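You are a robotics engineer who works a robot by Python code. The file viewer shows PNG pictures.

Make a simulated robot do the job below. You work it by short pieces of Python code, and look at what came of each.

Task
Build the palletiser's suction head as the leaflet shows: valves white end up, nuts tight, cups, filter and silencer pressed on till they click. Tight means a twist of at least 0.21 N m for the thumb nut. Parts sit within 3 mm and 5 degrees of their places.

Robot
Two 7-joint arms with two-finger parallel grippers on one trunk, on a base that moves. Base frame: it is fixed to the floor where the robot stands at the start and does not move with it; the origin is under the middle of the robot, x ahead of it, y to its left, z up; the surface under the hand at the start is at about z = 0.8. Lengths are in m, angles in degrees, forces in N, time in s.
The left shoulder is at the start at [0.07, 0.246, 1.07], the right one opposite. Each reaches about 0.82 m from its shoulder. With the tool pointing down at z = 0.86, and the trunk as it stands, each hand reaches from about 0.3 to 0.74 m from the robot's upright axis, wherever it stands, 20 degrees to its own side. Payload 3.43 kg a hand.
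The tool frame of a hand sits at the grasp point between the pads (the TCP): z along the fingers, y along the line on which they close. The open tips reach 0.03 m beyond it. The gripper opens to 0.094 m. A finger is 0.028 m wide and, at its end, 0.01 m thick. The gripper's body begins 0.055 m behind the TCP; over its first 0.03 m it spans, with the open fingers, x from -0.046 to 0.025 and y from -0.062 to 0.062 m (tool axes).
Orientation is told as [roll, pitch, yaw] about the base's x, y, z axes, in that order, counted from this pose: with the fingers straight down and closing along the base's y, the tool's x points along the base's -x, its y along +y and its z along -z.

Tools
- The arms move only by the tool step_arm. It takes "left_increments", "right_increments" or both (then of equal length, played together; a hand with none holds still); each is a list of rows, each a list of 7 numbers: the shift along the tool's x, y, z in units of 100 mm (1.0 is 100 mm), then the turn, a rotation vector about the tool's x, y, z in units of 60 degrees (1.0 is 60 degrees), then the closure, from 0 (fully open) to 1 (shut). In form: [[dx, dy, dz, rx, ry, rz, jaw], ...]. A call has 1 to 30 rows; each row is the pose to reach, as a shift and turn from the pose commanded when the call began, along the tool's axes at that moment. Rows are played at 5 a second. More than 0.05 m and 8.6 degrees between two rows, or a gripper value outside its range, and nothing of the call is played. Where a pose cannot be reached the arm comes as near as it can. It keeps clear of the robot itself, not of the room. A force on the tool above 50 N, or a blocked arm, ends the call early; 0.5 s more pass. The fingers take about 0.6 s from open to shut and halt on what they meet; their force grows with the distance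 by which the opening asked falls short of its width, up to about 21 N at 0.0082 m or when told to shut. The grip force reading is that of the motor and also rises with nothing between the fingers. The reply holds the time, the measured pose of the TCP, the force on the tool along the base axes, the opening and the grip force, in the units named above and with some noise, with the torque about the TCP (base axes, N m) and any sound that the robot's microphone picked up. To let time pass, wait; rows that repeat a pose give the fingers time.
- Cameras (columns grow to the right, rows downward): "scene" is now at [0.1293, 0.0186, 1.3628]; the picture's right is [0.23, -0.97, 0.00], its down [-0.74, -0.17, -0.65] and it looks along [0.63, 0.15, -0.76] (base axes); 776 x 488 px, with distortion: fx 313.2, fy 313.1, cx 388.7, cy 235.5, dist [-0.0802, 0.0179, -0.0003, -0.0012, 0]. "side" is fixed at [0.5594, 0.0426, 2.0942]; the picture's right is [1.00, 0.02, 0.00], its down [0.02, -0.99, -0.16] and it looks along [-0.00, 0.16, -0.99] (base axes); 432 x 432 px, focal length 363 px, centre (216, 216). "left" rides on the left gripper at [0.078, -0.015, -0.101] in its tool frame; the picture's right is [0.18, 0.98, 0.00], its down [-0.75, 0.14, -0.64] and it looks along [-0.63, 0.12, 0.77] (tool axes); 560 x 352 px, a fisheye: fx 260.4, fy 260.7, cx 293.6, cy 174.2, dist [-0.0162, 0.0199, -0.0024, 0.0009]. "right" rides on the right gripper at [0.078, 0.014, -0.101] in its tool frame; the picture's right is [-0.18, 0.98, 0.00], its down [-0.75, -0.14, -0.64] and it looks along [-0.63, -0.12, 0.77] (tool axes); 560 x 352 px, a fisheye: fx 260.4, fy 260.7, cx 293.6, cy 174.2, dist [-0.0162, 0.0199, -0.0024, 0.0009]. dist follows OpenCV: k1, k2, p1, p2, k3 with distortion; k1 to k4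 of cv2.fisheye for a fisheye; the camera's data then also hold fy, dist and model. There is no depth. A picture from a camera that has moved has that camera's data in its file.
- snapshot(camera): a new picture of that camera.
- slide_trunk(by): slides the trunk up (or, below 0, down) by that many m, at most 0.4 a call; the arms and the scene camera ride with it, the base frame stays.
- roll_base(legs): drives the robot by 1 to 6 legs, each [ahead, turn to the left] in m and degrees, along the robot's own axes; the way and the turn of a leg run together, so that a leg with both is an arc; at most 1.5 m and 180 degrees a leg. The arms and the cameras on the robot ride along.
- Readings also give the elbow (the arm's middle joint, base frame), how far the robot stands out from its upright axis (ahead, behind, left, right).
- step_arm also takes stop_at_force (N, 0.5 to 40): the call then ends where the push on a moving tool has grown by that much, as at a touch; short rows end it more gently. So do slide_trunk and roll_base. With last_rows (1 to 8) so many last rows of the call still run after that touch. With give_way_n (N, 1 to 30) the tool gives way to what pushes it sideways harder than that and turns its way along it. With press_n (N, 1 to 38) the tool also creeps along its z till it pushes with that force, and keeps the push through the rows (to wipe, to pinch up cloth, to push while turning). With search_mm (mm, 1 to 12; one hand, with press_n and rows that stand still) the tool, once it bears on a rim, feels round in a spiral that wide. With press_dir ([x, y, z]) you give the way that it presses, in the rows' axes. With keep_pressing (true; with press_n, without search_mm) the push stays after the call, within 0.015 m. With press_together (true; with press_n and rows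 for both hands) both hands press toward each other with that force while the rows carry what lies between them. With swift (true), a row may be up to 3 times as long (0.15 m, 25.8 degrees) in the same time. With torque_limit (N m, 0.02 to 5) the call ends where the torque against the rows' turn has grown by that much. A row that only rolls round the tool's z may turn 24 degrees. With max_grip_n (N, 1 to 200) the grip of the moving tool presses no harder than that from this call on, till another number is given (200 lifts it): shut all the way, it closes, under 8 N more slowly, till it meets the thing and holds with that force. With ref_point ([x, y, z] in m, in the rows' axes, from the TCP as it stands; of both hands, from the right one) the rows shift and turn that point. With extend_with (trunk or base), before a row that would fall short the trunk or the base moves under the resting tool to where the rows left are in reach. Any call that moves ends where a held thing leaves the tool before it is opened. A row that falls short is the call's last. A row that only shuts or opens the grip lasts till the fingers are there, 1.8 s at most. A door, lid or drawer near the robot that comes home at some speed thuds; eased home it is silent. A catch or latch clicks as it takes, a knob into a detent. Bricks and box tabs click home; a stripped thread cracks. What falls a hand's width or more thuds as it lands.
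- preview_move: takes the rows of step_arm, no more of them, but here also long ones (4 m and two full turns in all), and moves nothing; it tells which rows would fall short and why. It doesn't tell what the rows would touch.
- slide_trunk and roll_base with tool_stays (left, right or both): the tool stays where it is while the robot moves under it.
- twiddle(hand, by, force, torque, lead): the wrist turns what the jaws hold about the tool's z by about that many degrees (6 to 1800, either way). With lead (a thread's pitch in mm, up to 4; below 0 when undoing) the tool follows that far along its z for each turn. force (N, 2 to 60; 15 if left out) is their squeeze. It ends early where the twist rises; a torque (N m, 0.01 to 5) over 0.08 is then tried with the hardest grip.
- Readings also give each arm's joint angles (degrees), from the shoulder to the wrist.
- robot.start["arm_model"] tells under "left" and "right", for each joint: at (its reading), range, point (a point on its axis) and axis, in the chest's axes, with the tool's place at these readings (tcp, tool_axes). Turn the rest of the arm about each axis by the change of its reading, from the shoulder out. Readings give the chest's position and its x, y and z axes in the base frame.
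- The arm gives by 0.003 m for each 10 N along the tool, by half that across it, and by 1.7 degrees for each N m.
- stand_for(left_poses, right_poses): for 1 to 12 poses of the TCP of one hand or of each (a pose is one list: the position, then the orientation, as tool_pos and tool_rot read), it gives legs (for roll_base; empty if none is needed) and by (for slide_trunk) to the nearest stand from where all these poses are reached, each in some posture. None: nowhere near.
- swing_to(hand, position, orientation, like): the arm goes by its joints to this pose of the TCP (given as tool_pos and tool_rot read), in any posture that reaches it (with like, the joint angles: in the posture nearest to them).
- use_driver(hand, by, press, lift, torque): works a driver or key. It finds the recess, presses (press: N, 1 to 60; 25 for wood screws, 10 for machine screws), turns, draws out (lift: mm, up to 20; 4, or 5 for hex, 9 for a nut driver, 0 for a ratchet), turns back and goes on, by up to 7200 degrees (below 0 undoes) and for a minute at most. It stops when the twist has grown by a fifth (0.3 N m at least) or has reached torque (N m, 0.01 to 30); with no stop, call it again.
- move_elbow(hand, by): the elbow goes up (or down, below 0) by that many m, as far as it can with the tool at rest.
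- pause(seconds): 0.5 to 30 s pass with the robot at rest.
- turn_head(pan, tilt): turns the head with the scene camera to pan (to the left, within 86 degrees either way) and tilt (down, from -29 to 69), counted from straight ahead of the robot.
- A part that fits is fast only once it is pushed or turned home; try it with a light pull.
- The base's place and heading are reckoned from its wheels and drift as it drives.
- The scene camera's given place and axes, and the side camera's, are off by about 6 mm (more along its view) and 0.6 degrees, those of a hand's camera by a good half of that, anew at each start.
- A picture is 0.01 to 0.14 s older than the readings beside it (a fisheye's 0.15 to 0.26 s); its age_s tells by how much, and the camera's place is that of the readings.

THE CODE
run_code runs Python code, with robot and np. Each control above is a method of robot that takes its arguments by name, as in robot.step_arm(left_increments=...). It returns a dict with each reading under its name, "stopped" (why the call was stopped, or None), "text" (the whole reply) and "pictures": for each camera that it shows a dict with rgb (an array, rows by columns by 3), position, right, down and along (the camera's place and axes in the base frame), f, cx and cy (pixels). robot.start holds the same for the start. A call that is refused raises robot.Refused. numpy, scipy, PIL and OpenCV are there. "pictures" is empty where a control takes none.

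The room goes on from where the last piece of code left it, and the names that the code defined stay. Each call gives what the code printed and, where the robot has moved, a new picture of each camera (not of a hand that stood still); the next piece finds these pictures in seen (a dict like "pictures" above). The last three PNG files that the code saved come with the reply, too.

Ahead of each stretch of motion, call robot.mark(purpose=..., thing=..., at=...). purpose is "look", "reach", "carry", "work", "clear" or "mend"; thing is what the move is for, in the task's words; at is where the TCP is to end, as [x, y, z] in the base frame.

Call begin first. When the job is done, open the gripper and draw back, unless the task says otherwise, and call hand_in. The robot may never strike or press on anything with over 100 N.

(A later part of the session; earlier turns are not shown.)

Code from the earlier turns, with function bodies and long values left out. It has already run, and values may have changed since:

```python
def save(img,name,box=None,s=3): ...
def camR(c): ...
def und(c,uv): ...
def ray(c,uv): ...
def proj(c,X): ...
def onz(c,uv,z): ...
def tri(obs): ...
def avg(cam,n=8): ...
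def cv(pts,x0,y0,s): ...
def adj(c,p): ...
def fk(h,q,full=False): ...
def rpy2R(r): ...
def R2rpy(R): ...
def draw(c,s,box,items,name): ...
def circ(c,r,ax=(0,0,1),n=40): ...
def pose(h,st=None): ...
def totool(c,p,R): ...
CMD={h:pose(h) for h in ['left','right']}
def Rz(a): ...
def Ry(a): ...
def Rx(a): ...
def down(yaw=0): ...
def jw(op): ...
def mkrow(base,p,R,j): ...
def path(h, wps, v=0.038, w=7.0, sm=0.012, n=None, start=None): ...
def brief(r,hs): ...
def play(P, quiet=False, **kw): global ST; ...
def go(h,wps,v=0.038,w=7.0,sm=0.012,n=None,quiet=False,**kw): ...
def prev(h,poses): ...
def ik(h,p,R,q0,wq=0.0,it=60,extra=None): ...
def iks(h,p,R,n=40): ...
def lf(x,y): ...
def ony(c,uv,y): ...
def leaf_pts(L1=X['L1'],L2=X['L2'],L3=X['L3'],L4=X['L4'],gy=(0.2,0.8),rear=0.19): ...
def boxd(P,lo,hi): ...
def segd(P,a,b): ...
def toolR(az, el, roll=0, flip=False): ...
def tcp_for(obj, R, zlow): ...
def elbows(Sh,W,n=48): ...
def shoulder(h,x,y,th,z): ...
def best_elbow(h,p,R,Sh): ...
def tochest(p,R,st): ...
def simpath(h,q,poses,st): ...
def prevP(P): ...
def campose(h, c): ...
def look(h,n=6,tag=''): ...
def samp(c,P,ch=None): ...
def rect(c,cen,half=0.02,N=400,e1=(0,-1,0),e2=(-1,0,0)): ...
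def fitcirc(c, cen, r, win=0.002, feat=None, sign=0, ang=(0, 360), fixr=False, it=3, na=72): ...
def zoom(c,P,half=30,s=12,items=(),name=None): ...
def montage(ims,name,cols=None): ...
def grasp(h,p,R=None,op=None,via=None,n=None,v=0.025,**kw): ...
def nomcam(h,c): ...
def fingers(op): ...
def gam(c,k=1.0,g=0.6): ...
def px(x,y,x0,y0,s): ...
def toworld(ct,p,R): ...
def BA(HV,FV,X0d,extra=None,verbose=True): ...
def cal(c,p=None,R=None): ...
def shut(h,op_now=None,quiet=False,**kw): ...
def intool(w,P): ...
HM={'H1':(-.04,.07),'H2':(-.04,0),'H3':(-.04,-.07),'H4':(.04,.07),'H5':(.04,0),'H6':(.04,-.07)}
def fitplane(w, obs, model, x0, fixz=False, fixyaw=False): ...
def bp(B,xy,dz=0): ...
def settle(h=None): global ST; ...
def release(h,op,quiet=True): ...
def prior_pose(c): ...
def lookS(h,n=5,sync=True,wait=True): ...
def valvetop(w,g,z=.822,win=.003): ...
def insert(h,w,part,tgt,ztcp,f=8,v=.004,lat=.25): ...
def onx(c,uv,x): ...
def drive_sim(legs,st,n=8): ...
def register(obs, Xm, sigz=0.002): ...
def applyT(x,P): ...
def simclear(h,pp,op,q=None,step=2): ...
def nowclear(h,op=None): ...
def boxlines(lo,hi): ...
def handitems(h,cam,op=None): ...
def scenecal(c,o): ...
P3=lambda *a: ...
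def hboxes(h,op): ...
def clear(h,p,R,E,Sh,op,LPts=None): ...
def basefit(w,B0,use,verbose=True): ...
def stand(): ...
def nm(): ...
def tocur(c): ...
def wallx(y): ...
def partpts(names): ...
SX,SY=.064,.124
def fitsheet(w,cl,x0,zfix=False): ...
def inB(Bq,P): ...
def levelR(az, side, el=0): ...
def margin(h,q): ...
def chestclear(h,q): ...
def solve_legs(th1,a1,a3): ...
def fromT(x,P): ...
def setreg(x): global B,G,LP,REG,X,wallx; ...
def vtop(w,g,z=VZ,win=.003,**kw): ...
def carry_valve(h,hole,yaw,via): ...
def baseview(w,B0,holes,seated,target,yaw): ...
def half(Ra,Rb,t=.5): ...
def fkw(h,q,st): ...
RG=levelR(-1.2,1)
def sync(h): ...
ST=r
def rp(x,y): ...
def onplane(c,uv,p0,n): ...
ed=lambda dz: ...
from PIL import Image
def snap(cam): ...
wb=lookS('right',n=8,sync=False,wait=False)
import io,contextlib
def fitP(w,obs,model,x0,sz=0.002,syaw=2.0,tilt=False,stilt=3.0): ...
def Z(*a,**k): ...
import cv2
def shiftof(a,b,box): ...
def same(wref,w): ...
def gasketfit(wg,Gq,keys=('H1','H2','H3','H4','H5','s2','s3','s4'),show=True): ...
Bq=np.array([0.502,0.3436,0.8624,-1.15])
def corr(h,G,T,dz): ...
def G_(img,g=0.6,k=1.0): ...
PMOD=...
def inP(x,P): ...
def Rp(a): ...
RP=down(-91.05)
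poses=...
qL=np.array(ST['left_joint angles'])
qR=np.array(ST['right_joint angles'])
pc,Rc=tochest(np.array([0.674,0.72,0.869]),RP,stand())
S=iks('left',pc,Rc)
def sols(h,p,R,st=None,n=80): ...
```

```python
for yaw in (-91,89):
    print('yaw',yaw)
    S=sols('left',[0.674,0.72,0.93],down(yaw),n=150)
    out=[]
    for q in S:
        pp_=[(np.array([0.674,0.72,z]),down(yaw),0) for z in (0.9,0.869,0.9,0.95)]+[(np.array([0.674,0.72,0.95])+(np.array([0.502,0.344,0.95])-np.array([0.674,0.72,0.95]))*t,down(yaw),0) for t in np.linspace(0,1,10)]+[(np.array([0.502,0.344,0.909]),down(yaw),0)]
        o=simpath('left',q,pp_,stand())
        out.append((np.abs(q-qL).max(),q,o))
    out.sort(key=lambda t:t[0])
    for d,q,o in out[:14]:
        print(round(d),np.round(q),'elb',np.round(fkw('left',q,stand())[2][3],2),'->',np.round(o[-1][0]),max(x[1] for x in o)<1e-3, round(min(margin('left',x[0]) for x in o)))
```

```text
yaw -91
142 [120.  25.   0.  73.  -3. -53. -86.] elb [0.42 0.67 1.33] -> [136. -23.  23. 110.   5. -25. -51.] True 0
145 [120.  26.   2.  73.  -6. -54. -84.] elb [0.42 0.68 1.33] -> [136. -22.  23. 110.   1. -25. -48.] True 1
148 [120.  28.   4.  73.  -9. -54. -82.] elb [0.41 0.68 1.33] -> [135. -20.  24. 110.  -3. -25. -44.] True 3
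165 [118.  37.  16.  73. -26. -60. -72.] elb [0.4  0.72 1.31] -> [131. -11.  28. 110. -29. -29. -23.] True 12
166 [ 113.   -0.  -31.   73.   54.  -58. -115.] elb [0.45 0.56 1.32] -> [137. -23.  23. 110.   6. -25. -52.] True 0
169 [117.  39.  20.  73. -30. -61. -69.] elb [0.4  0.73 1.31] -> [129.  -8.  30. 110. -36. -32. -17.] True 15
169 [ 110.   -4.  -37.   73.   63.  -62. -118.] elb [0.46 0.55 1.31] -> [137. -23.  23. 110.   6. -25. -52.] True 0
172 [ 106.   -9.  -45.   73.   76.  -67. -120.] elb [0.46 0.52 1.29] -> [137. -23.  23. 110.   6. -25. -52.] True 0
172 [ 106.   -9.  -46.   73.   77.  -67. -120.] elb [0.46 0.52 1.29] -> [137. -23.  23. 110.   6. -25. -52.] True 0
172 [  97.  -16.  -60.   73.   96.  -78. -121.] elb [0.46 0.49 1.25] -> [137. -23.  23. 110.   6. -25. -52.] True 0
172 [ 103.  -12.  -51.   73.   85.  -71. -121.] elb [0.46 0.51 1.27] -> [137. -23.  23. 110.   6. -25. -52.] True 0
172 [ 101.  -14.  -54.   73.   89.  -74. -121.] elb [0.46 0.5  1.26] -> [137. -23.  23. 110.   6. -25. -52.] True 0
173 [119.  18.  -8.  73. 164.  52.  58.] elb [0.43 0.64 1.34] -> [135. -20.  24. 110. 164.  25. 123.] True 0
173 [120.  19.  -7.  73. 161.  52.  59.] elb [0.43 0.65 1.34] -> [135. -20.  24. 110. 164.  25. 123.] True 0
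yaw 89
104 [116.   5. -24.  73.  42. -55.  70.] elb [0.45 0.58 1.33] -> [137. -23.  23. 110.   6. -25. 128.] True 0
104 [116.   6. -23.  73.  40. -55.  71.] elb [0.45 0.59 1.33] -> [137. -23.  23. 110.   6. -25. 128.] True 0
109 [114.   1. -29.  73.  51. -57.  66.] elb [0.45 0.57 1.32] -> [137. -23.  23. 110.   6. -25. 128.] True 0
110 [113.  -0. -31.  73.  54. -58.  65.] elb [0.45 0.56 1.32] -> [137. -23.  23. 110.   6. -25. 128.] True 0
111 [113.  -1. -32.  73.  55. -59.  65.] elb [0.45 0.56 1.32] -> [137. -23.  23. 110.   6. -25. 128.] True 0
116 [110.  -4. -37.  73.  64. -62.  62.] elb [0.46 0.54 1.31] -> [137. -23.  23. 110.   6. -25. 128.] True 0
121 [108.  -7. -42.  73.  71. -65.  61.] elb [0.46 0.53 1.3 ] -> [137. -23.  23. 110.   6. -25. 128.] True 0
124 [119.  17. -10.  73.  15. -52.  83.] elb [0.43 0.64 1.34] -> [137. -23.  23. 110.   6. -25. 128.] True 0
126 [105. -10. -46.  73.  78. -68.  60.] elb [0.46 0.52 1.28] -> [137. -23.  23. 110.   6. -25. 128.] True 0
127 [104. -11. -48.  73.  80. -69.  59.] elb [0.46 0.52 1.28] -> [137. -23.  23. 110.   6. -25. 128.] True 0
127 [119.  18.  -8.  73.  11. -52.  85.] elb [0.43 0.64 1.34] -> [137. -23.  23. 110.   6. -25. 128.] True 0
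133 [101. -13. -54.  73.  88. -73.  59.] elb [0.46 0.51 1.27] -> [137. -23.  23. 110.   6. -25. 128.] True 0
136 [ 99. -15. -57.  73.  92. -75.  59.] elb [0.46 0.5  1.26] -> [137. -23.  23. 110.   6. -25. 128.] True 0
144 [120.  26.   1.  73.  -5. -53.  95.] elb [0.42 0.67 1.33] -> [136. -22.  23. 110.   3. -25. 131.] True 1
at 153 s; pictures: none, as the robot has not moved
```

```python
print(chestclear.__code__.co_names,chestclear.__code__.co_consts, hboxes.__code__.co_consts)
print(chestclear('left',qL))
def handpts(op=0.03):
    P=[]
    for x in (-0.014,0.014):
        for y in (-op/2-0.01,op/2+0.01): P.append([x,y,0.03])
    for x in (-0.046,0.03):
        for y in (-0.062,0.062):
            for z in (-0.055,-0.12): P.append([x,y,z])
    for y in (-0.035,0.035):
        for z in (-0.085,-0.13): P.append([0.11,y,z])
    return np.array(P)
HP=handpts()
def swingstat(h,q0,q1,st,n=30):
    T=[];zmin=9;cc=9;Rs=[]
    for t in np.linspace(0,1,n):
        q=q0+(q1-q0)*t
        p,R,E=fkw(h,q,st); T.append(p);Rs.append(R)
        zmin=min(zmin,(HP@R.T+p)[:,2].min(),E[5][2]-0.05,E[6][2]-0.05)
        c=chestclear(h,q); cc=min(cc,np.min(c) if not isinstance(c,dict) else min(c.values()))
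    T=np.array(T); L=np.linalg.norm(np.diff(T,axis=0),axis=1).sum()
    d=T[-1]-T[0]; t=np.clip((T-T[0])@d/(d@d),0,1); dev=np.linalg.norm(T-T[0]-t[:,None]*d,axis=1).max()
    from scipy.spatial.transform import Rotation as Ro
    ang=sum(np.degrees(Ro.from_matrix(a.T@b).magnitude()) for a,b in zip(Rs[:-1],Rs[1:]))
    return L,dev,zmin,cc,ang,T
st=stand()
starts={}
for nme,pz in {'here':(0.372,0.347,0.95),'mid':(0.385,0.50,0.96),'left':(0.396,0.642,0.96)}.items():
    pp_=path('left',[(np.array([0.372,0.36,0.92]),RG,0),(np.array(pz),RG,0)])
    o=simpath('left',qL,pp_,st); starts[nme]=o[-1][0]; print(nme,np.round(o[-1][0]),o[-1][1])
res=[]
for yaw in (-91,89):
    S=sols('left',[0.66,0.72,0.97],down(yaw),n=250)
    for q in S:
        for nme,q0 in starts.items():
            L,dev,zm,cc,ang,T=swingstat('left',q0,q,st,16)
            res.append((L,dev,zm,cc,ang,nme,yaw,q))
res.sort(key=lambda t:t[0]+t[4]/600)
k=0
for L,dev,zm,cc,ang,nme,yaw,q in res:
    if margin('left',q)<8: continue
    print(nme,yaw,np.round(q),'L%.2f dev%.2f zmin%.3f chest%.3f ang%d'%(L,dev,zm,cc,ang)); k+=1
    if k>40: break
```

```text
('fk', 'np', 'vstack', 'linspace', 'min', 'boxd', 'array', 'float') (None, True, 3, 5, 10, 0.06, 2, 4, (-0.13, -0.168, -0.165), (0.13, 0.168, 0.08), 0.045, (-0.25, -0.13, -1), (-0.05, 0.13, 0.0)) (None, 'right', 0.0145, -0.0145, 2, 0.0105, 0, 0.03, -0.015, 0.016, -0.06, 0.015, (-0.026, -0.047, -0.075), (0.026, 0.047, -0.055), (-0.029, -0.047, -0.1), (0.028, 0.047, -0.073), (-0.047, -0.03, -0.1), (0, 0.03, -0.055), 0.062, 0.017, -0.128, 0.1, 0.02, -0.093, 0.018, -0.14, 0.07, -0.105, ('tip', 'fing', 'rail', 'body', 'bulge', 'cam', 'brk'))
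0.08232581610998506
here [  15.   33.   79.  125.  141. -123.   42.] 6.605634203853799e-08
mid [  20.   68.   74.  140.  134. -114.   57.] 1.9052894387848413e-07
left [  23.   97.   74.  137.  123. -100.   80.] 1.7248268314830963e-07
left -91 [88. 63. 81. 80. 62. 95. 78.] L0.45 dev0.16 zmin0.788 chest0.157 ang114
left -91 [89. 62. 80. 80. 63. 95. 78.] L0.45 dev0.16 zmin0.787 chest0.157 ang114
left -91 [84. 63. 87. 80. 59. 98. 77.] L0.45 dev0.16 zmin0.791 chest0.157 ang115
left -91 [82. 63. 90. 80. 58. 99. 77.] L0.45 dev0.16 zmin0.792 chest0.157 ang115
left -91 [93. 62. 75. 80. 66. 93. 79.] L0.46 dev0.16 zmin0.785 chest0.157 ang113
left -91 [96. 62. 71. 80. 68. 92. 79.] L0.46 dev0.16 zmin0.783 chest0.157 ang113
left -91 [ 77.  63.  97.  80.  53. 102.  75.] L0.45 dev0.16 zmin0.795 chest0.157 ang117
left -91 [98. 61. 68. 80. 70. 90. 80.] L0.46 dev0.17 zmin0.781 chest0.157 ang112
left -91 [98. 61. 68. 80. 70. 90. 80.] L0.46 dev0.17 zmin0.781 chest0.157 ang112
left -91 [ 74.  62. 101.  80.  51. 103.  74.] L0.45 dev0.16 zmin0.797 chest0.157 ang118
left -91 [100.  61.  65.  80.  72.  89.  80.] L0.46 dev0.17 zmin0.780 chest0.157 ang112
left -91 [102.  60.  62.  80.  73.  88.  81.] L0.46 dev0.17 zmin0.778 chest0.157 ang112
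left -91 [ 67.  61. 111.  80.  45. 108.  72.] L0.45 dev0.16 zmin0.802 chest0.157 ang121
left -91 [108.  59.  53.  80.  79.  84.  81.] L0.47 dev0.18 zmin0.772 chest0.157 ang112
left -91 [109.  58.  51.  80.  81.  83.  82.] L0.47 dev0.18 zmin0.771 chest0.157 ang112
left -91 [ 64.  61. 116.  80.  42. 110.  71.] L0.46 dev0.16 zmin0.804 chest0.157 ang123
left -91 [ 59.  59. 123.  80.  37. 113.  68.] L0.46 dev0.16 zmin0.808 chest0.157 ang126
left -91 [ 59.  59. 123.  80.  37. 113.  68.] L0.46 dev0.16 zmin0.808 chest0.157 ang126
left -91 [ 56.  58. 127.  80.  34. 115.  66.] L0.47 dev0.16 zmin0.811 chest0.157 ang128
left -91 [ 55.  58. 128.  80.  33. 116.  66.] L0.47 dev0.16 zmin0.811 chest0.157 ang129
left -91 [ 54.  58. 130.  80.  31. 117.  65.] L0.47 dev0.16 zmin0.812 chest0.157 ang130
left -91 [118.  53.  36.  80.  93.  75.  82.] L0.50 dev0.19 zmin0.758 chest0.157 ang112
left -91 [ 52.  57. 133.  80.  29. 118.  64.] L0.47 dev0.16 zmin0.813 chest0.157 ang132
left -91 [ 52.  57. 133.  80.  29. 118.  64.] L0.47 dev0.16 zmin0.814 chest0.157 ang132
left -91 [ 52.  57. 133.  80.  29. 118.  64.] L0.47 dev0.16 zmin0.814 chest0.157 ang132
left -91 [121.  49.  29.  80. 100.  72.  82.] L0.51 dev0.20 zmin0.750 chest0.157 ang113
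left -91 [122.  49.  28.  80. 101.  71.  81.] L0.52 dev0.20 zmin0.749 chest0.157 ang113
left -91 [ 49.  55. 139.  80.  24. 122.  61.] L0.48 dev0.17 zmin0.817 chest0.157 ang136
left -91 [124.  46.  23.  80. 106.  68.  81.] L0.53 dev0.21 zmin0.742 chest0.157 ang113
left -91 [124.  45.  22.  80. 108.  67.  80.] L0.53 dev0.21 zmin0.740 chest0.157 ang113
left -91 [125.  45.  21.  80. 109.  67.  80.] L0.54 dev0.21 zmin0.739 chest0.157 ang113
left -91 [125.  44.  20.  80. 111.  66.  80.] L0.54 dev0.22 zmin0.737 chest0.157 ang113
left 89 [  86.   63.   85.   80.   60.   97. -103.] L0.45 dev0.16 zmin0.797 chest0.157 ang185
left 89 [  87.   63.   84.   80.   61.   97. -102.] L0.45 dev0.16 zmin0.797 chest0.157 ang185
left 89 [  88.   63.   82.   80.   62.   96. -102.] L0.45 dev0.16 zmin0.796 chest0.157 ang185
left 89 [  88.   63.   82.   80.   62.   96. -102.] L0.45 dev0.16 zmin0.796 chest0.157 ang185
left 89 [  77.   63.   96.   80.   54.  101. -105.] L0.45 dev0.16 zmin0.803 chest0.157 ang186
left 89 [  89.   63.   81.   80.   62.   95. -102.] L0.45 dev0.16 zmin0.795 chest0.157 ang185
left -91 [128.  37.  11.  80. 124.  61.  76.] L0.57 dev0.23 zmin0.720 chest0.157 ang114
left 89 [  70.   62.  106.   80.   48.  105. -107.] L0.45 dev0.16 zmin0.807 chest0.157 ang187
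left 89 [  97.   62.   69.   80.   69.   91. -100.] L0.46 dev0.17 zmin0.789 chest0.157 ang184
at 153 s; pictures: none, as the robot has not moved
```

```python
def pv(h,poses,st=None):
    f=io.StringIO()
    with contextlib.redirect_stdout(f): r=prev(h,poses)
    return f.getvalue().strip()[:260]
def TR(az,pitch): return Rz(az)@Ry(pitch)@levelR(0,1)
A=np.array
cands={
'a':[(A([0.38,0.40,0.93]),TR(0,0)),(A([0.55,0.58,0.97]),TR(0,10)),(A([0.70,0.70,0.97]),TR(0,35)),(A([0.70,0.72,0.96]),TR(0,70)),(A([0.674,0.72,0.94]),RP)],
'b':[(A([0.38,0.40,0.93]),TR(0,0)),(A([0.55,0.58,0.97]),TR(20,10)),(A([0.68,0.72,0.97]),TR(35,35)),(A([0.69,0.74,0.96]),TR(30,70)),(A([0.674,0.72,0.94]),RP)],
'c':[(A([0.38,0.40,0.93]),TR(0,0)),(A([0.55,0.55,0.97]),TR(-20,10)),(A([0.68,0.62,0.97]),TR(-35,25)),(A([0.69,0.68,0.96]),TR(-30,60)),(A([0.674,0.72,0.94]),RP)],
'd':[(A([0.38,0.40,0.93]),TR(0,0)),(A([0.55,0.50,0.96]),TR(0,15)),(A([0.64,0.60,0.96]),TR(0,50)),(A([0.674,0.72,0.94]),RP)],
}
for k,c in cands.items(): print(k,pv('left',c))
```

```text
a left hand would fall short: row 3, 4, 5 (row 3: joint 5 at its end (1 is at the shoulder); short by 0.139 m and 19.0 degrees; another posture of the arm reaches the last pose; with extend_with the robot looks for a place from which the rows are in reach)
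b left hand would fall short: row 3, 4, 5 (row 3: joint 3, 5 at its end (1 is at the shoulder); short by 0.172 m and 26.0 degrees; another posture of the arm reaches the last pose; with extend_with the robot looks for a place from which the rows are in reach)
c every row is in reach
d left hand would fall short: row 3, 4 (row 3: joint 3, 5 at its end (1 is at the shoulder); short by 0.121 m and 32.0 degrees; another posture of the arm reaches the last pose; with extend_with the robot looks for a place from which the rows are in reach)
at 153 s; pictures: scene, side
```

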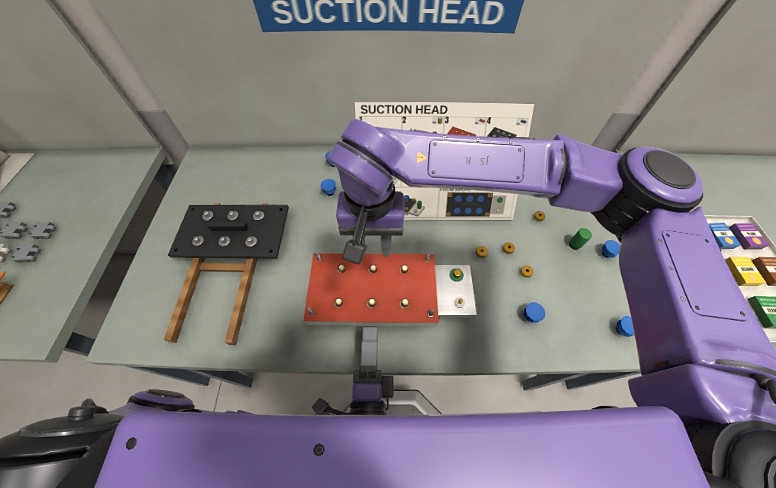

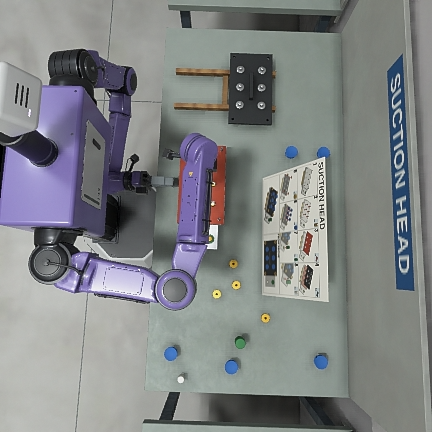

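```python
jo=jw(0.023)
cw=[(A([0.378,0.385,0.935]),TR(-3,0),jw(0.01)),(A([0.55,0.55,0.975]),TR(-22,10),jo),(A([0.68,0.62,0.975]),TR(-35,25),jo),(A([0.69,0.68,0.965]),TR(-30,60),jo),(A([0.674,0.72,0.93]),RP,jo)]
ppL=path('left',cw,v=0.04,w=7.5)
print(len(ppL))
o=simpath('left',qL,ppL,stand())
for i in range(0,len(o),2): print(i,np.round(ppL[i][0],3),np.round(o[i][0]),round(o[i][1],4),np.round(fkw('left',o[i][0],stand())[2][3],2))
RW=Rx(27)@down(90); print(np.round(RW,2))
pW=A([0.505,0.195,1.025])
ppR=path('right',[(pW,RW,jw(0.05))],v=0.04,w=7.5); print(len(ppR))
o2=simpath('right',qR,ppR,stand())
for i in range(0,len(o2),3): print(i,np.round(ppR[i][0],3),np.round(o2[i][0]),round(o2[i][1],4),np.round(fkw('right',o2[i][0],stand())[2][3],2))
print(np.round(o2[-1][0]))
prevP({'left':ppL,'right':ppR})
```

```text
24
0 [0.373 0.355 0.891] [  13.   33.   79.  115.  139. -120.   50.] 0.0 [0.23 0.68 0.97]
2 [0.393 0.399 0.938] [  20.   46.   76.  130.  140. -115.   46.] 0.0 [0.25 0.74 1.02]
4 [0.447 0.451 0.951] [ 34.  63.  73. 138. 141. -96.  46.] 0.0 [0.26 0.8  1.09]
6 [0.502 0.504 0.964] [ 48.  79.  73. 138. 136. -70.  47.] 0.0 [0.23 0.83 1.17]
8 [0.558 0.554 0.975] [ 57.  88.  77. 132. 128. -42.  50.] 0.0 [0.21 0.84 1.2 ]
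10 [0.626 0.591 0.975] [ 63.  86.  83. 118. 117. -14.  54.] 0.0 [0.22 0.84 1.2 ]
12 [0.68  0.625 0.974] [ 34.  78. 125. 103. 108.  17.  45.] 0.0 [0.24 0.83 1.17]
14 [0.685 0.649 0.97 ] [ 48.  77. 117. 100.  84.  36.  62.] 0.0 [0.26 0.83 1.18]
16 [0.689 0.674 0.966] [ 56.  72. 115.  94.  71.  58.  62.] 0.0 [0.28 0.82 1.17]
18 [0.686 0.69  0.956] [ 61.  68. 111.  89.  62.  73.  67.] 0.0 [0.3  0.81 1.17]
20 [0.68  0.704 0.944] [ 65.  64. 108.  83.  56.  85.  72.] 0.0 [0.32 0.8  1.17]
22 [0.675 0.718 0.932] [ 68.  59. 104.  75.  51.  97.  74.] 0.0 [0.34 0.78 1.17]
[[-0.   -1.    0.  ]
 [-0.89  0.    0.45]
 [-0.45  0.   -0.89]]
15
0 [0.505 0.332 1.047] [  89.   18.   92.  105.   53.  111. -130.] 0.0 [ 0.46 -0.    1.22]
3 [0.505 0.301 1.042] [  88.   27.   92.  114.   53.  103. -146.] 0.0 [ 0.44 -0.05  1.22]
6 [0.505 0.27  1.037] [  87.   38.   92.  122.   56.   94. -165.] 0.0 [ 0.42 -0.1   1.21]
9 [0.505 0.239 1.032] [ 123.   49.   55.  128.   77.   59. -172.] 0.0648 [ 0.36 -0.14  1.33]
12 [0.505 0.208 1.027] [ 165.   16.   10.  133.  103.   -2. -172.] 0.1535 [ 0.27 -0.02  1.49]
[ 167.   33.    7.  134.   93.    6. -172.]
Traceback (most recent call last):
  File "code105", line 13, in <module>
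    prevP({'left':ppL,'right':ppR})
    ~~~~~^^^^^^^^^^^^^^^^^^^^^^^^^^
  File "code14", line 8, in prevP
    r=robot.preview_move(**{h+'_increments':[mkrow(CMD[h],*q) for q in x] for h,x in P.items()});print(r['text']);return r
Refused: give rows for one hand, or as many for the one as for the other
at 153 s; pictures: none, as the robot has not moved
```

```python
from PIL import ImageDraw
def virt(h,p,R,ref):
    d=dict(ref); R0=ref['R'];p0=ref['tcp']; dR=R@R0.T
    d['position']=p+dR@(np.array(ref['position'])-p0)
    for k in ('right','down','along'): d[k]=dR@np.array(ref[k])
    d['tcp']=p;d['R']=R
    return d
def fingerpolys(w,op):
    out=[]
    for sg in (-1,1):
        for (y0,y1,z0,z1) in ((0,0.0105,0.0,0.03),(0,0.016,-0.06,0.0)):
            P=np.array([[x,sg*(op/2+y),z] for x in (-.0145,.0145) for y in (y0,y1) for z in (z0,z1)])
            uv=proj(w,P@w['R'].T+w['tcp']).astype(np.float32); out.append(cv2.convexHull(uv)[:,0])
    P=np.array([[x,y,z] for x in (-.026,.026) for y in np.linspace(-.047,.047,7) for z in (-0.055,-0.075)])
    out.append(cv2.convexHull(proj(w,P@w['R'].T+w['tcp']).astype(np.float32))[:,0])
    return out
def render(w,op,items):
    im=Image.new('RGB',(560,352),(200,200,200));d=ImageDraw.Draw(im)
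    for P,col in items:
        uv=proj(w,P); d.line([tuple(x) for x in uv],fill=col)
    for pl in fingerpolys(w,op): d.polygon([tuple(x) for x in pl],fill=(80,80,80))
    return np.array(im)
def plateitems(Bq,dz):
    it=[]
    cs=[(-.08,.14),(.08,.14),(.08,-.14),(-.08,-.14),(-.08,.14)]
    it.append((np.vstack([np.linspace(bp(Bq,a,dz),bp(Bq,b,dz),10) for a,b in zip(cs[:-1],cs[1:])]),(0,0,0)))
    for k in ('s1','s2','s3','s4'): it.append((circ(bp(Bq,PMOD[k],dz),0.005),(255,0,0)))
    for k in HM: it.append((circ(bp(Bq,HM[k],dz),0.016),(0,0,255)))
    return it
ims=[]
for p,R in [((0.485,0.17,1.04),down(0)),((0.485,0.17,1.04),down(20)),((0.485,0.18,1.04),Rx(15)@down(20)),((0.50,0.18,1.03),Rx(20)@down(30)),((0.47,0.17,1.04),Ry(-8)@Rx(15)@down(15)),((0.48,0.18,1.06),Rx(15)@down(0))]:
    ims.append(render(virt('right',A(p),R,wb),0.045,plateitems(Bq,0.04)))
    o2=simpath('right',qR,path('right',[(A(p),R,0)]),stand()); print(np.round(o2[-1][0]),o2[-1][1])
montage(ims,nm(),3)
```

```text
[  89.   51.   91.  128.   54.  110. -139.] 1.5658955629740455e-07
[  92.   51.   88.  128.   56.  108. -158.] 1.7280918311366065e-07
[  81.   58.   99.  130.   63.   95. -158.] 4.177031923687141e-07
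[  78.   60.   99.  127.   66.   88. -171.] 4.052070059056854e-07
[  80.   64.   98.  139.   57.   91. -149.] 9.176834640747666e-07
[  79.   58.  104.  131.   63.  100. -139.] 3.5546852925604366e-07
at 153 s; pictures: p044.png
```

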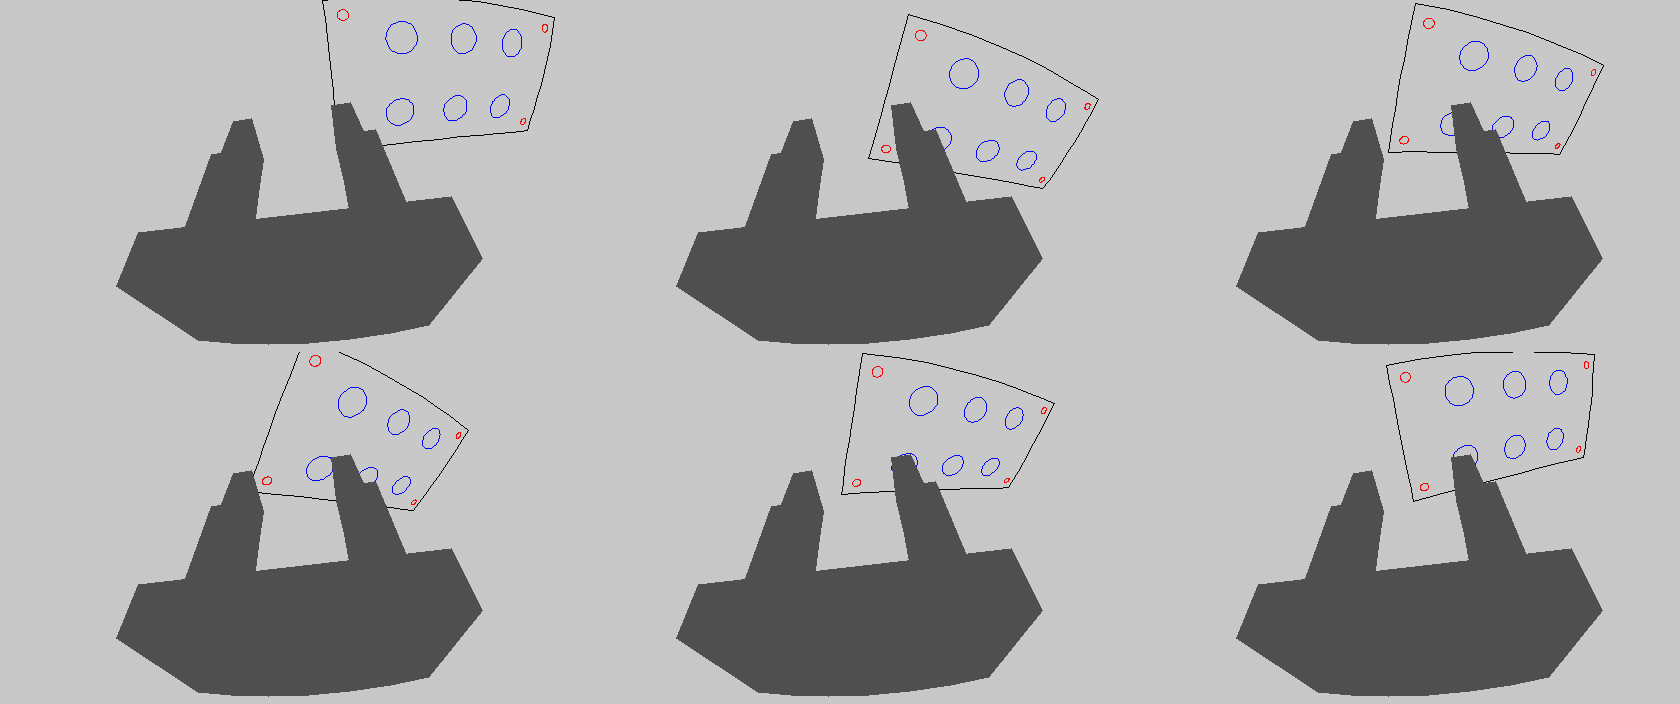

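```python
cw=[(A([0.378,0.385,0.945]),TR(-3,0),jw(0.01)),(A([0.55,0.55,0.99]),TR(-22,10),jo),(A([0.68,0.62,0.98]),TR(-35,25),jo),(A([0.69,0.68,0.965]),TR(-30,60),jo),(A([0.674,0.72,0.93]),RP,jo)]
ppL=path('left',cw,v=0.04,w=7.5)
RW=Rx(15)@down(15); pW=A([0.485,0.185,1.035])
ppR=path('right',[(pW,RW,jw(0.045))],v=0.03,w=5)
print(len(ppL),len(ppR))
def pad(a,n): return list(a)+[a[-1]]*(n-len(a))
prevP({'left':ppL,'right':pad(ppR,len(ppL))})
# follow-up reach
print(pv('left',[(c[0],c[1]) for c in cw]+[(A([0.674,0.72,0.869]),RP),(A([0.674,0.72,0.95]),RP),(A([0.502,0.344,0.95]),RP),(A([0.502,0.344,0.909]),RP)]))
```

```text
24 7
every row is in reach
left hand would fall short: row 8, 9 (row 8: the arm would meet the other arm; short by 0.098 m and 0.0 degrees; the last pose is in reach with the trunk moved by -0.45 m; with extend_with the robot looks for a place from which the rows are in reach)
at 153 s; pictures: scene, side
```

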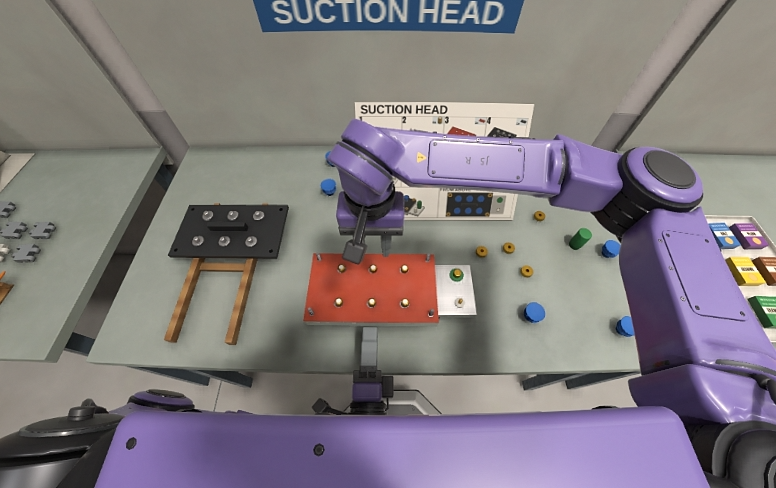

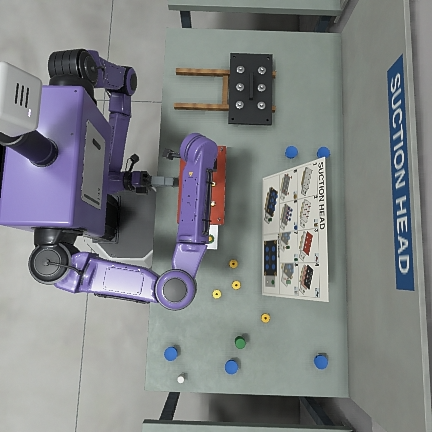

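```python
robot.mark(purpose='reach',thing='cup plate',at=[0.674,0.72,0.869])
r=play({'left':ppL,'right':pad(ppR,len(ppL))})
wl=lookS('left',n=6)
wb2=lookS('right',n=8,sync=False,wait=False)
save(G_(wl['rgb'],0.7),nm(),None,2); save(wb2['rgb'],nm(),None,2)
```

```text
left pos [0.6748 0.7186 0.9301] rot [0.3, 0.0, -91.2] F [-0.1, -0.1, -0.4] T [-0.01, 0.01, -0.01] open 0.0227 0.1 q [76.7, 58.6, 91.7, 74.0, 57.6, 94.1, 76.6]
right pos [0.4862 0.185  1.0335] rot [14.5, -4.1, 14.8] F [-0.2, 0.1, 0.1] T [0.01, -0.02, -0.01] open 0.0452 0.0 q [79.9, 57.3, 98.5, 129.7, 61.9, 94.8, -152.7]
  t 159.2 chest [0.1063, 0.3047, 1.226] stopped: None | left joints allow a turn about the tool's z of: [250.0, -100.0] / right joints allow a turn about the tool's z of: [360.0, -20.0]
view 47 left cam-tcp [0.6763 0.7185 0.9329] [  0.18   0.19 -91.08] cmd [0.674 0.72  0.93 ] meas [0.6748 0.7187 0.9301]
view 48 right cam-tcp [0.4857 0.1853 1.0335] [14.47 -4.01 14.72] cmd [0.485 0.185 1.035] meas [0.4862 0.185  1.0335]
at 160 s; pictures: scene, right, left, side, p045.png, p046.png
```

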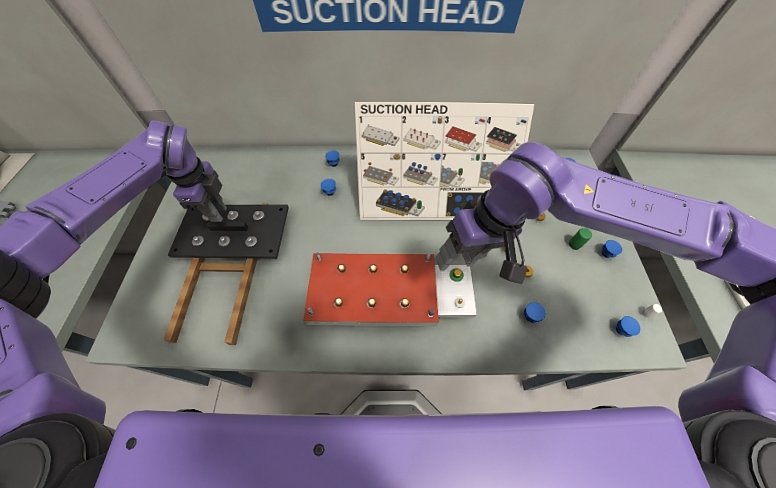

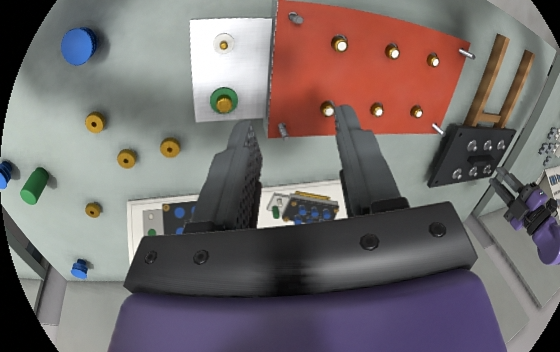

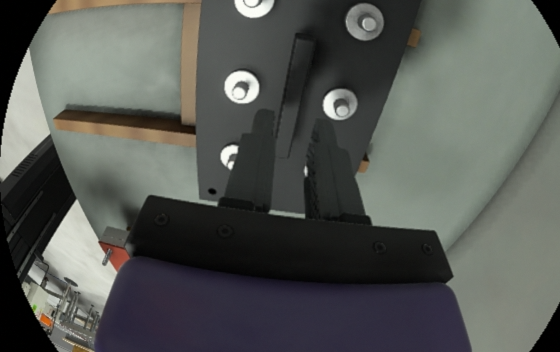

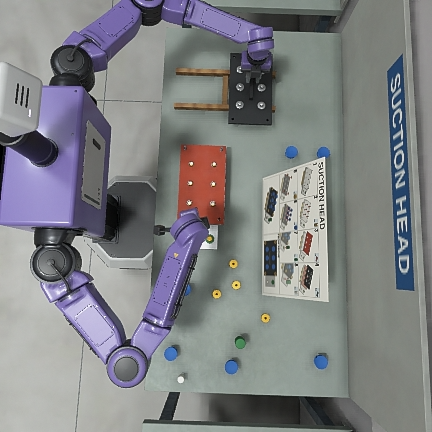

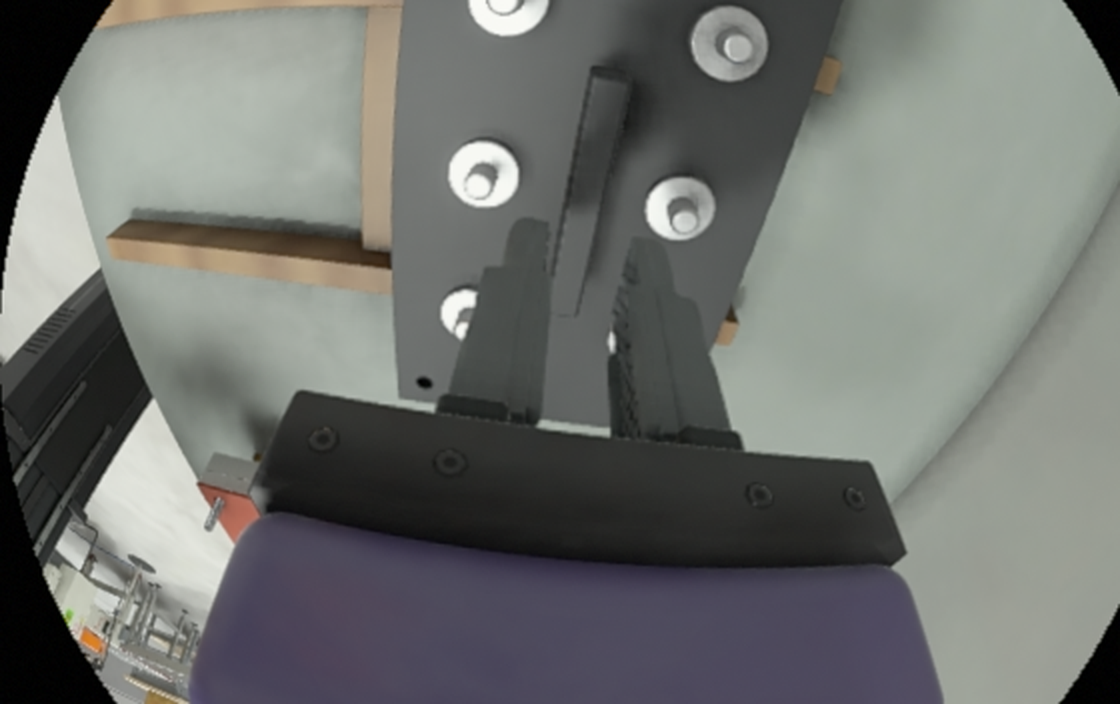

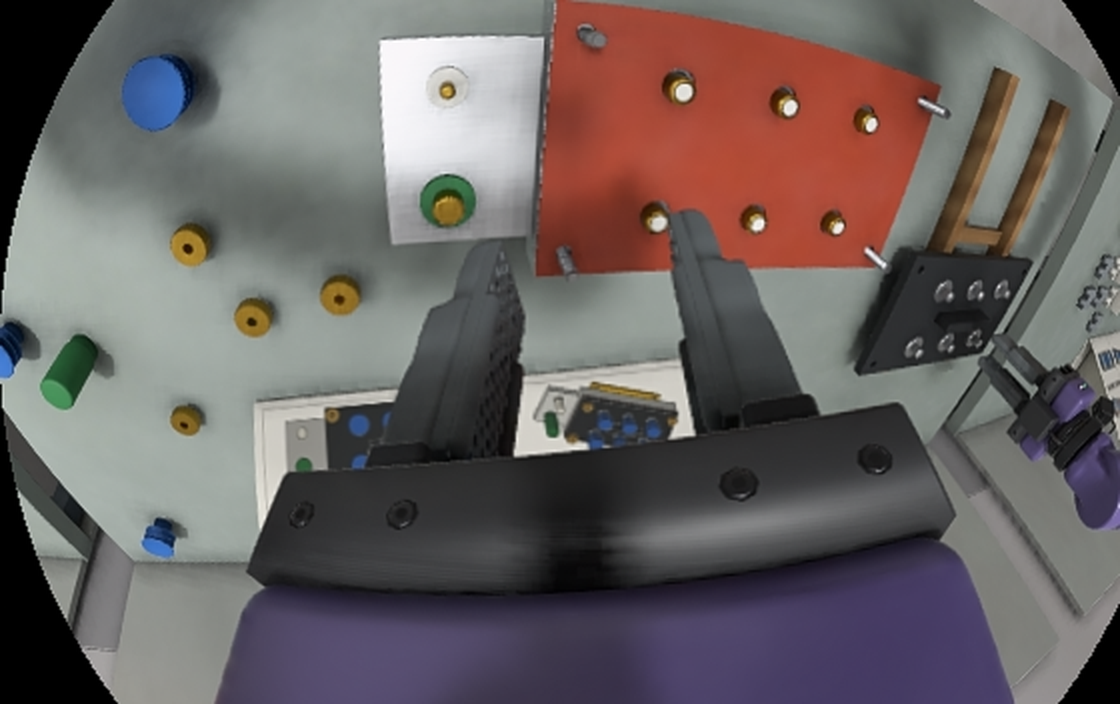

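```python
PM3={k:(v[0],v[1],0.0055) for k,v in HM.items()}; PM3.update({k:(v[0],v[1],0) for k,v in PMOD.items()})
Pq=A([0.674,0.72,0.8363,-1.0])
def mp(Pq,k,mod=None):
    m=(mod or PM3)[k]; return bp(Pq,m[:2],m[2])
oL={}
for it in range(2):
    for k in ('H2','H4','H5'):
        g=mp(Pq,k); c,r_,e=fitcirc(wl,g,0.014,win=0.005 if it==0 else 0.002,feat=(1,1,1),sign=0); oL[k]=proj(wl,c); print(k,np.round(c-g,4),r_,e)
    g=mp(Pq,'s3'); c,r_,e=fitcirc(wl,onz(wl,(212,191),g[2]).ravel(),0.0045,win=0.003,feat=(1,1,1),sign=0); oL['s3']=proj(wl,c); print('s3',np.round(c-g,4),r_,e)
    x,res=fitP(wl,oL,PM3,Pq,sz=0.01); print(np.round(x,4),res.ravel()); Pq=x[:4]
hd=[A([bp(Pq,(a,b),z) for a,b in ((-.006,.05),(.006,.05),(.006,-.05),(-.006,-.05),(-.006,.05))]) for z in (0,0.022)]
it=[(circ(mp(Pq,k),0.014),(0,255,0),'l') for k in HM]+[(circ(mp(Pq,k)+[0,0,0.0115],0.004),(255,0,0),'l') for k in HM]+[(h_,(255,255,0),'l') for h_ in hd]+[(circ(mp(Pq,'s3'),0.0045),(0,255,0),'l')]
d=dict(wl);d['rgb']=G_(wl['rgb'],0.7)
draw(d,5,(180,0,420,220),it,nm())
print(intool(wl,bp(Pq,(0,0),0)))
```

```text
H2 [ 0.0016 -0.0002  0.    ] 0.014054233450920073 0.00011024361217018886
H4 [0.0023 0.     0.    ] 0.014330578278092821 3.3294378863420356e-05
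H5 [ 0.002  -0.0003  0.    ] 0.014207700578197415 0.00010383227450651869
s3 [0.0011 0.0001 0.    ] 0.004492090994469215 0.00012910374446053119
[ 0.6758  0.7202  0.837  -1.2381  0.     -0.    ] [ 0.11 -0.23 -0.07  0.07 -0.05  0.   -0.01  0.22]
H2 [-0.0001 -0.0002  0.    ] 0.013998653267520719 9.369169904620687e-05
H4 [0.     0.0001 0.    ] 0.014281575616804789 4.9586226886165355e-05
H5 [0. 0. 0.] 0.01415587329215479 9.251835328264127e-05
s3 [0.     0.0003 0.    ] 0.004478480922050223 0.00012982415126750317
[ 0.6758  0.7202  0.837  -1.2381  0.     -0.    ] [ 0.11 -0.22 -0.06  0.06 -0.06  0.01 -0.01  0.22]
[ 0.0013 -0.0002  0.0945]
at 160 s; pictures: p047.png
```

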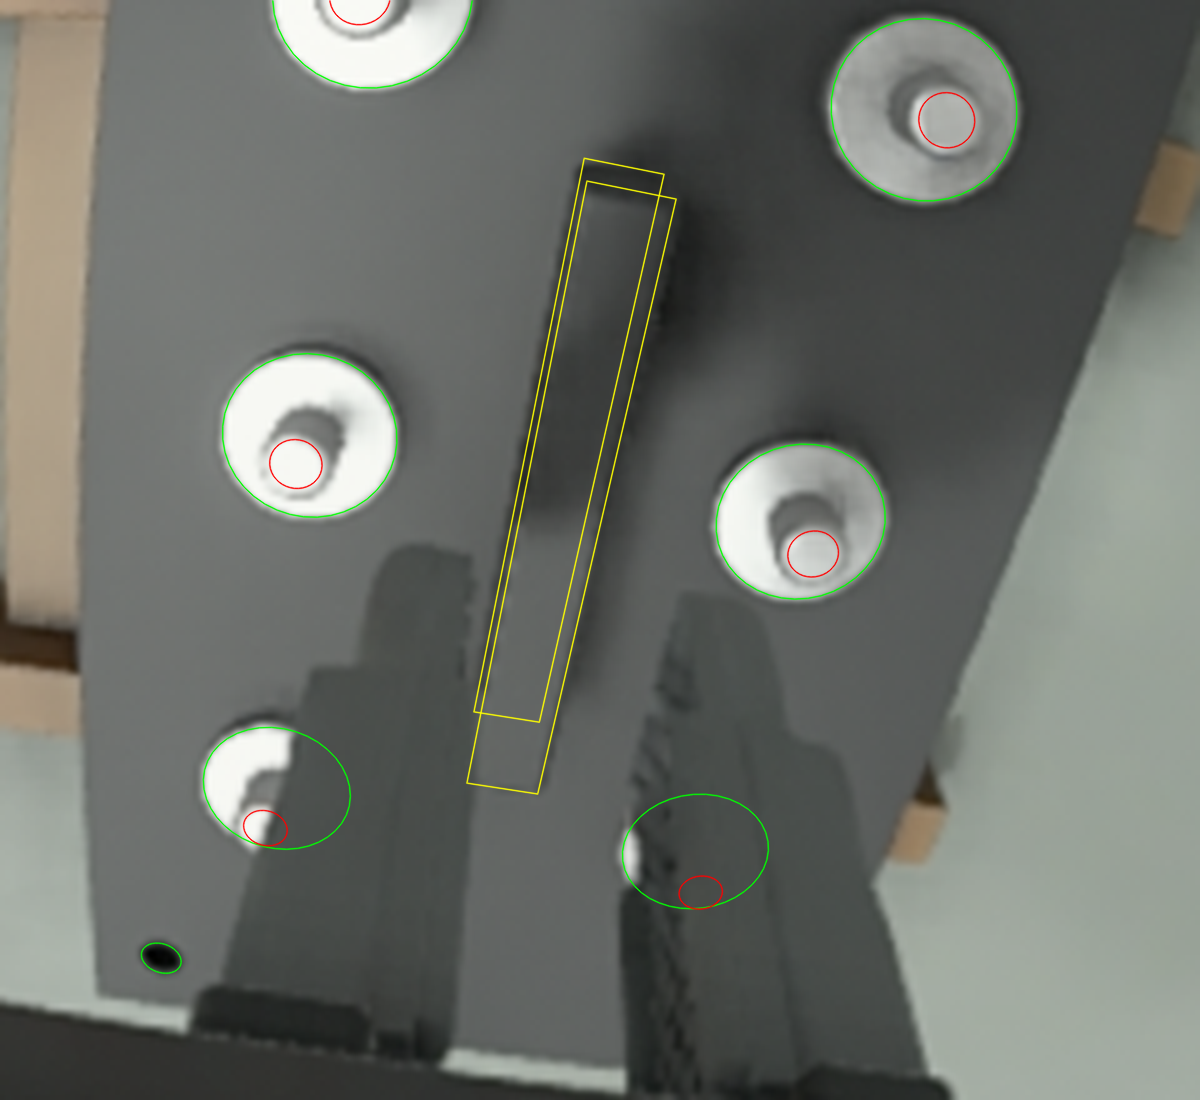

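```python
p,R=CMD['left']
d=intool(wl,bp(Pq,(0,0),0))
pg=p+R@d+A([0,0,0.0335])
Rg=down(-90+Pq[3])
print(p,pg)
r=go('left',[(pg,Rg,jo)],v=0.02)
r=shut('left')
wl2=lookS('left',n=6)
save(G_(wl2['rgb'],0.7),nm(),None,2)
```

```text
[0.6756 0.7186 0.9315] [0.6758 0.7202 0.8705]
left pos [0.6746 0.7201 0.8703] rot [-0.1, 0.0, -91.2] F [0.5, 0.9, 1.2] T [-0.01, -0.01, 0.01] open 0.0227 0.1 q [69.4, 55.1, 93.3, 68.2, 58.6, 86.8, 77.6]
  t 161.1 chest [0.1052, 0.3045, 1.2255] stopped: None | left joints allow a turn about the tool's z of: [250.0, -100.0]
left pos [0.6747 0.7201 0.8699] rot [-0.1, 0.0, -91.2] F [-0.5, -0.9, -0.1] T [0.01, -0.02, -0.02] open 0.0141 17.0 q [69.4, 55.0, 93.3, 68.0, 58.7, 86.8, 77.5]
  t 162.3 chest [0.1052, 0.3045, 1.2254] stopped: None | left joints allow a turn about the tool's z of: [250.0, -100.0]
view 49 left cam-tcp [0.6747 0.7194 0.8709] [ -0.02   0.02 -91.07] cmd [0.6758 0.7202 0.8705] meas [0.6747 0.7201 0.8699]
at 163 s; pictures: scene, left, side, p048.png
```

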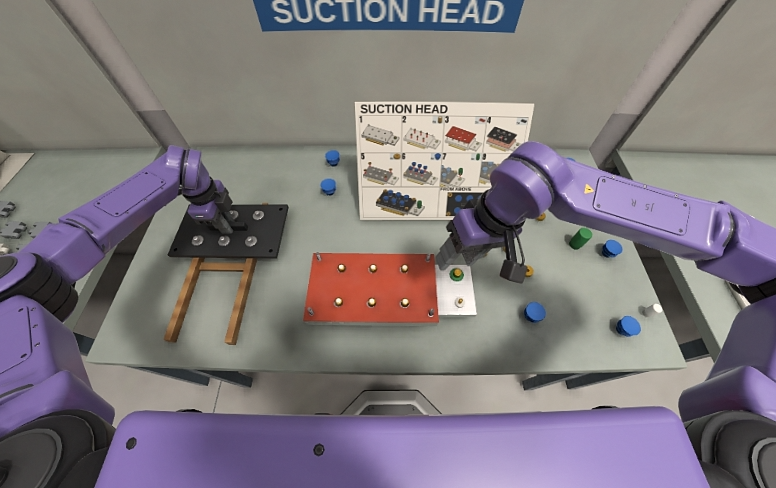

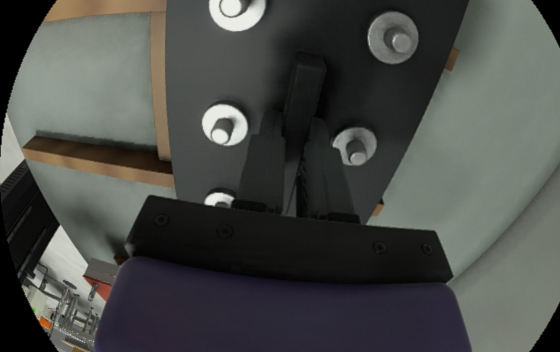

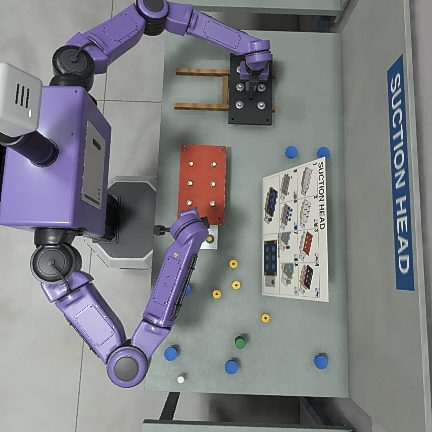

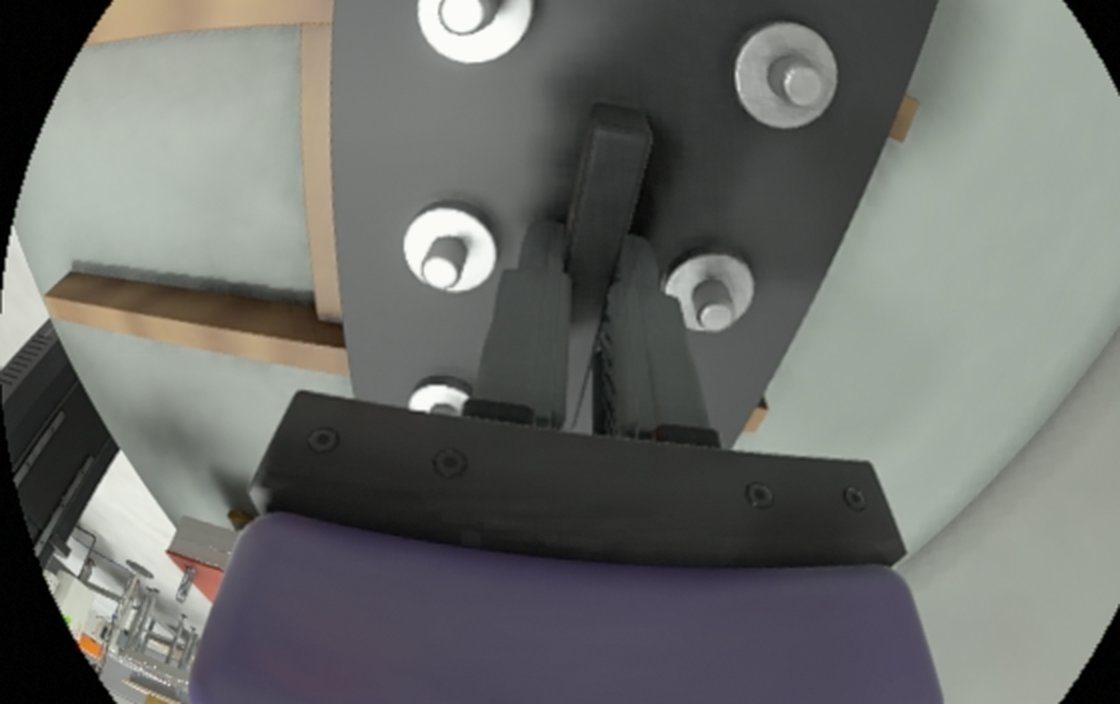

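```python
wb2=lookS('right',n=8,sync=False,wait=False)
robot.mark(purpose='carry',thing='cup plate',at=[0.502,0.344,0.909])
p,R=CMD['left']
r=go('left',[(p+[0,0,0.012],R,1.0),(p+[-0.005,-0.01,0.055],R,1.0)],v=0.012,sm=0.005)
wl3=lookS('left',n=6)
print(ST['left_mean force'],ST['left_ft_torque'])
print(shiftof(wl2,wl3,(190,90,260,160)),shiftof(wl2,wl3,(350,5,430,75)))
obsB={}
for k in ('H1','H2','H3','H4','H5','H6'):
    g=bp(Bq,HM[k],0.0124)
    with contextlib.redirect_stdout(io.StringIO()):
        c1,c2=vtop(wb2,g,z=g[2])
    obsB[k]=proj(wb2,c2)
xb,res=fitP(wb2,obsB,HM,[Bq[0],Bq[1],0.8748,Bq[3]],sz=0.005); print(np.round(xb,4),res.ravel())
B2=A([xb[0],xb[1],xb[2]-0.0124,xb[3]])
ims=[]
for sx,sy in [(-1,-1),(1,-1),(1,1),(-1,1)]:
    p0=bp(B2,(sx*SX,sy*SY),0.003); p1=bp(B2,(sx*SX,sy*SY),0.030)
    L=np.array([bp(B2,(sx*.06,sy*.14),0.003),bp(B2,(sx*.08,sy*.14),0.003),bp(B2,(sx*.08,sy*.12),0.003)])
    ims.append(Z(wb2,(p0+p1)/2,half=22,s=14,items=[(circ(p0,0.004),(0,0,255),'l'),(circ(p1,0.003),(0,255,0),'l'),(L,(255,255,0),'l')]))
montage(ims,nm(),2)
```

```text
view 50 right cam-tcp [0.4856 0.1853 1.0336] [14.47 -4.01 14.72] cmd [0.485 0.185 1.035] meas [0.4861 0.185  1.0336]
left pos [0.6691 0.7107 0.9245] rot [-0.2, 0.0, -91.2] F [0.2, 0.3, -8.1] T [-0.01, 0.0, 0.0] open 0.0141 17.6 q [75.7, 59.3, 92.4, 76.5, 57.0, 94.1, 78.4]
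  t 165.4 chest [0.1072, 0.3053, 1.2244] stopped: None | left joints allow a turn about the tool's z of: [250.0, -100.0]
view 51 left cam-tcp [0.6692 0.7113 0.9264] [ -0.07   0.02 -91.18] cmd [0.6697 0.7097 0.9254] meas [0.6691 0.7107 0.9245]
[0.2, -0.29, -7.8] [-0.03, -0.03, 0.01]
[ 0.0272 -0.0259] [0.0025 0.051 ]
[ 0.5025  0.3451  0.8762 -1.1541  0.     -0.    ] [ 0.19 -0.3   0.1  -0.22  0.02  0.03 -0.69  0.11  0.05  0.18  0.24  0.16]
at 166 s; pictures: scene, left, side, p049.png
```

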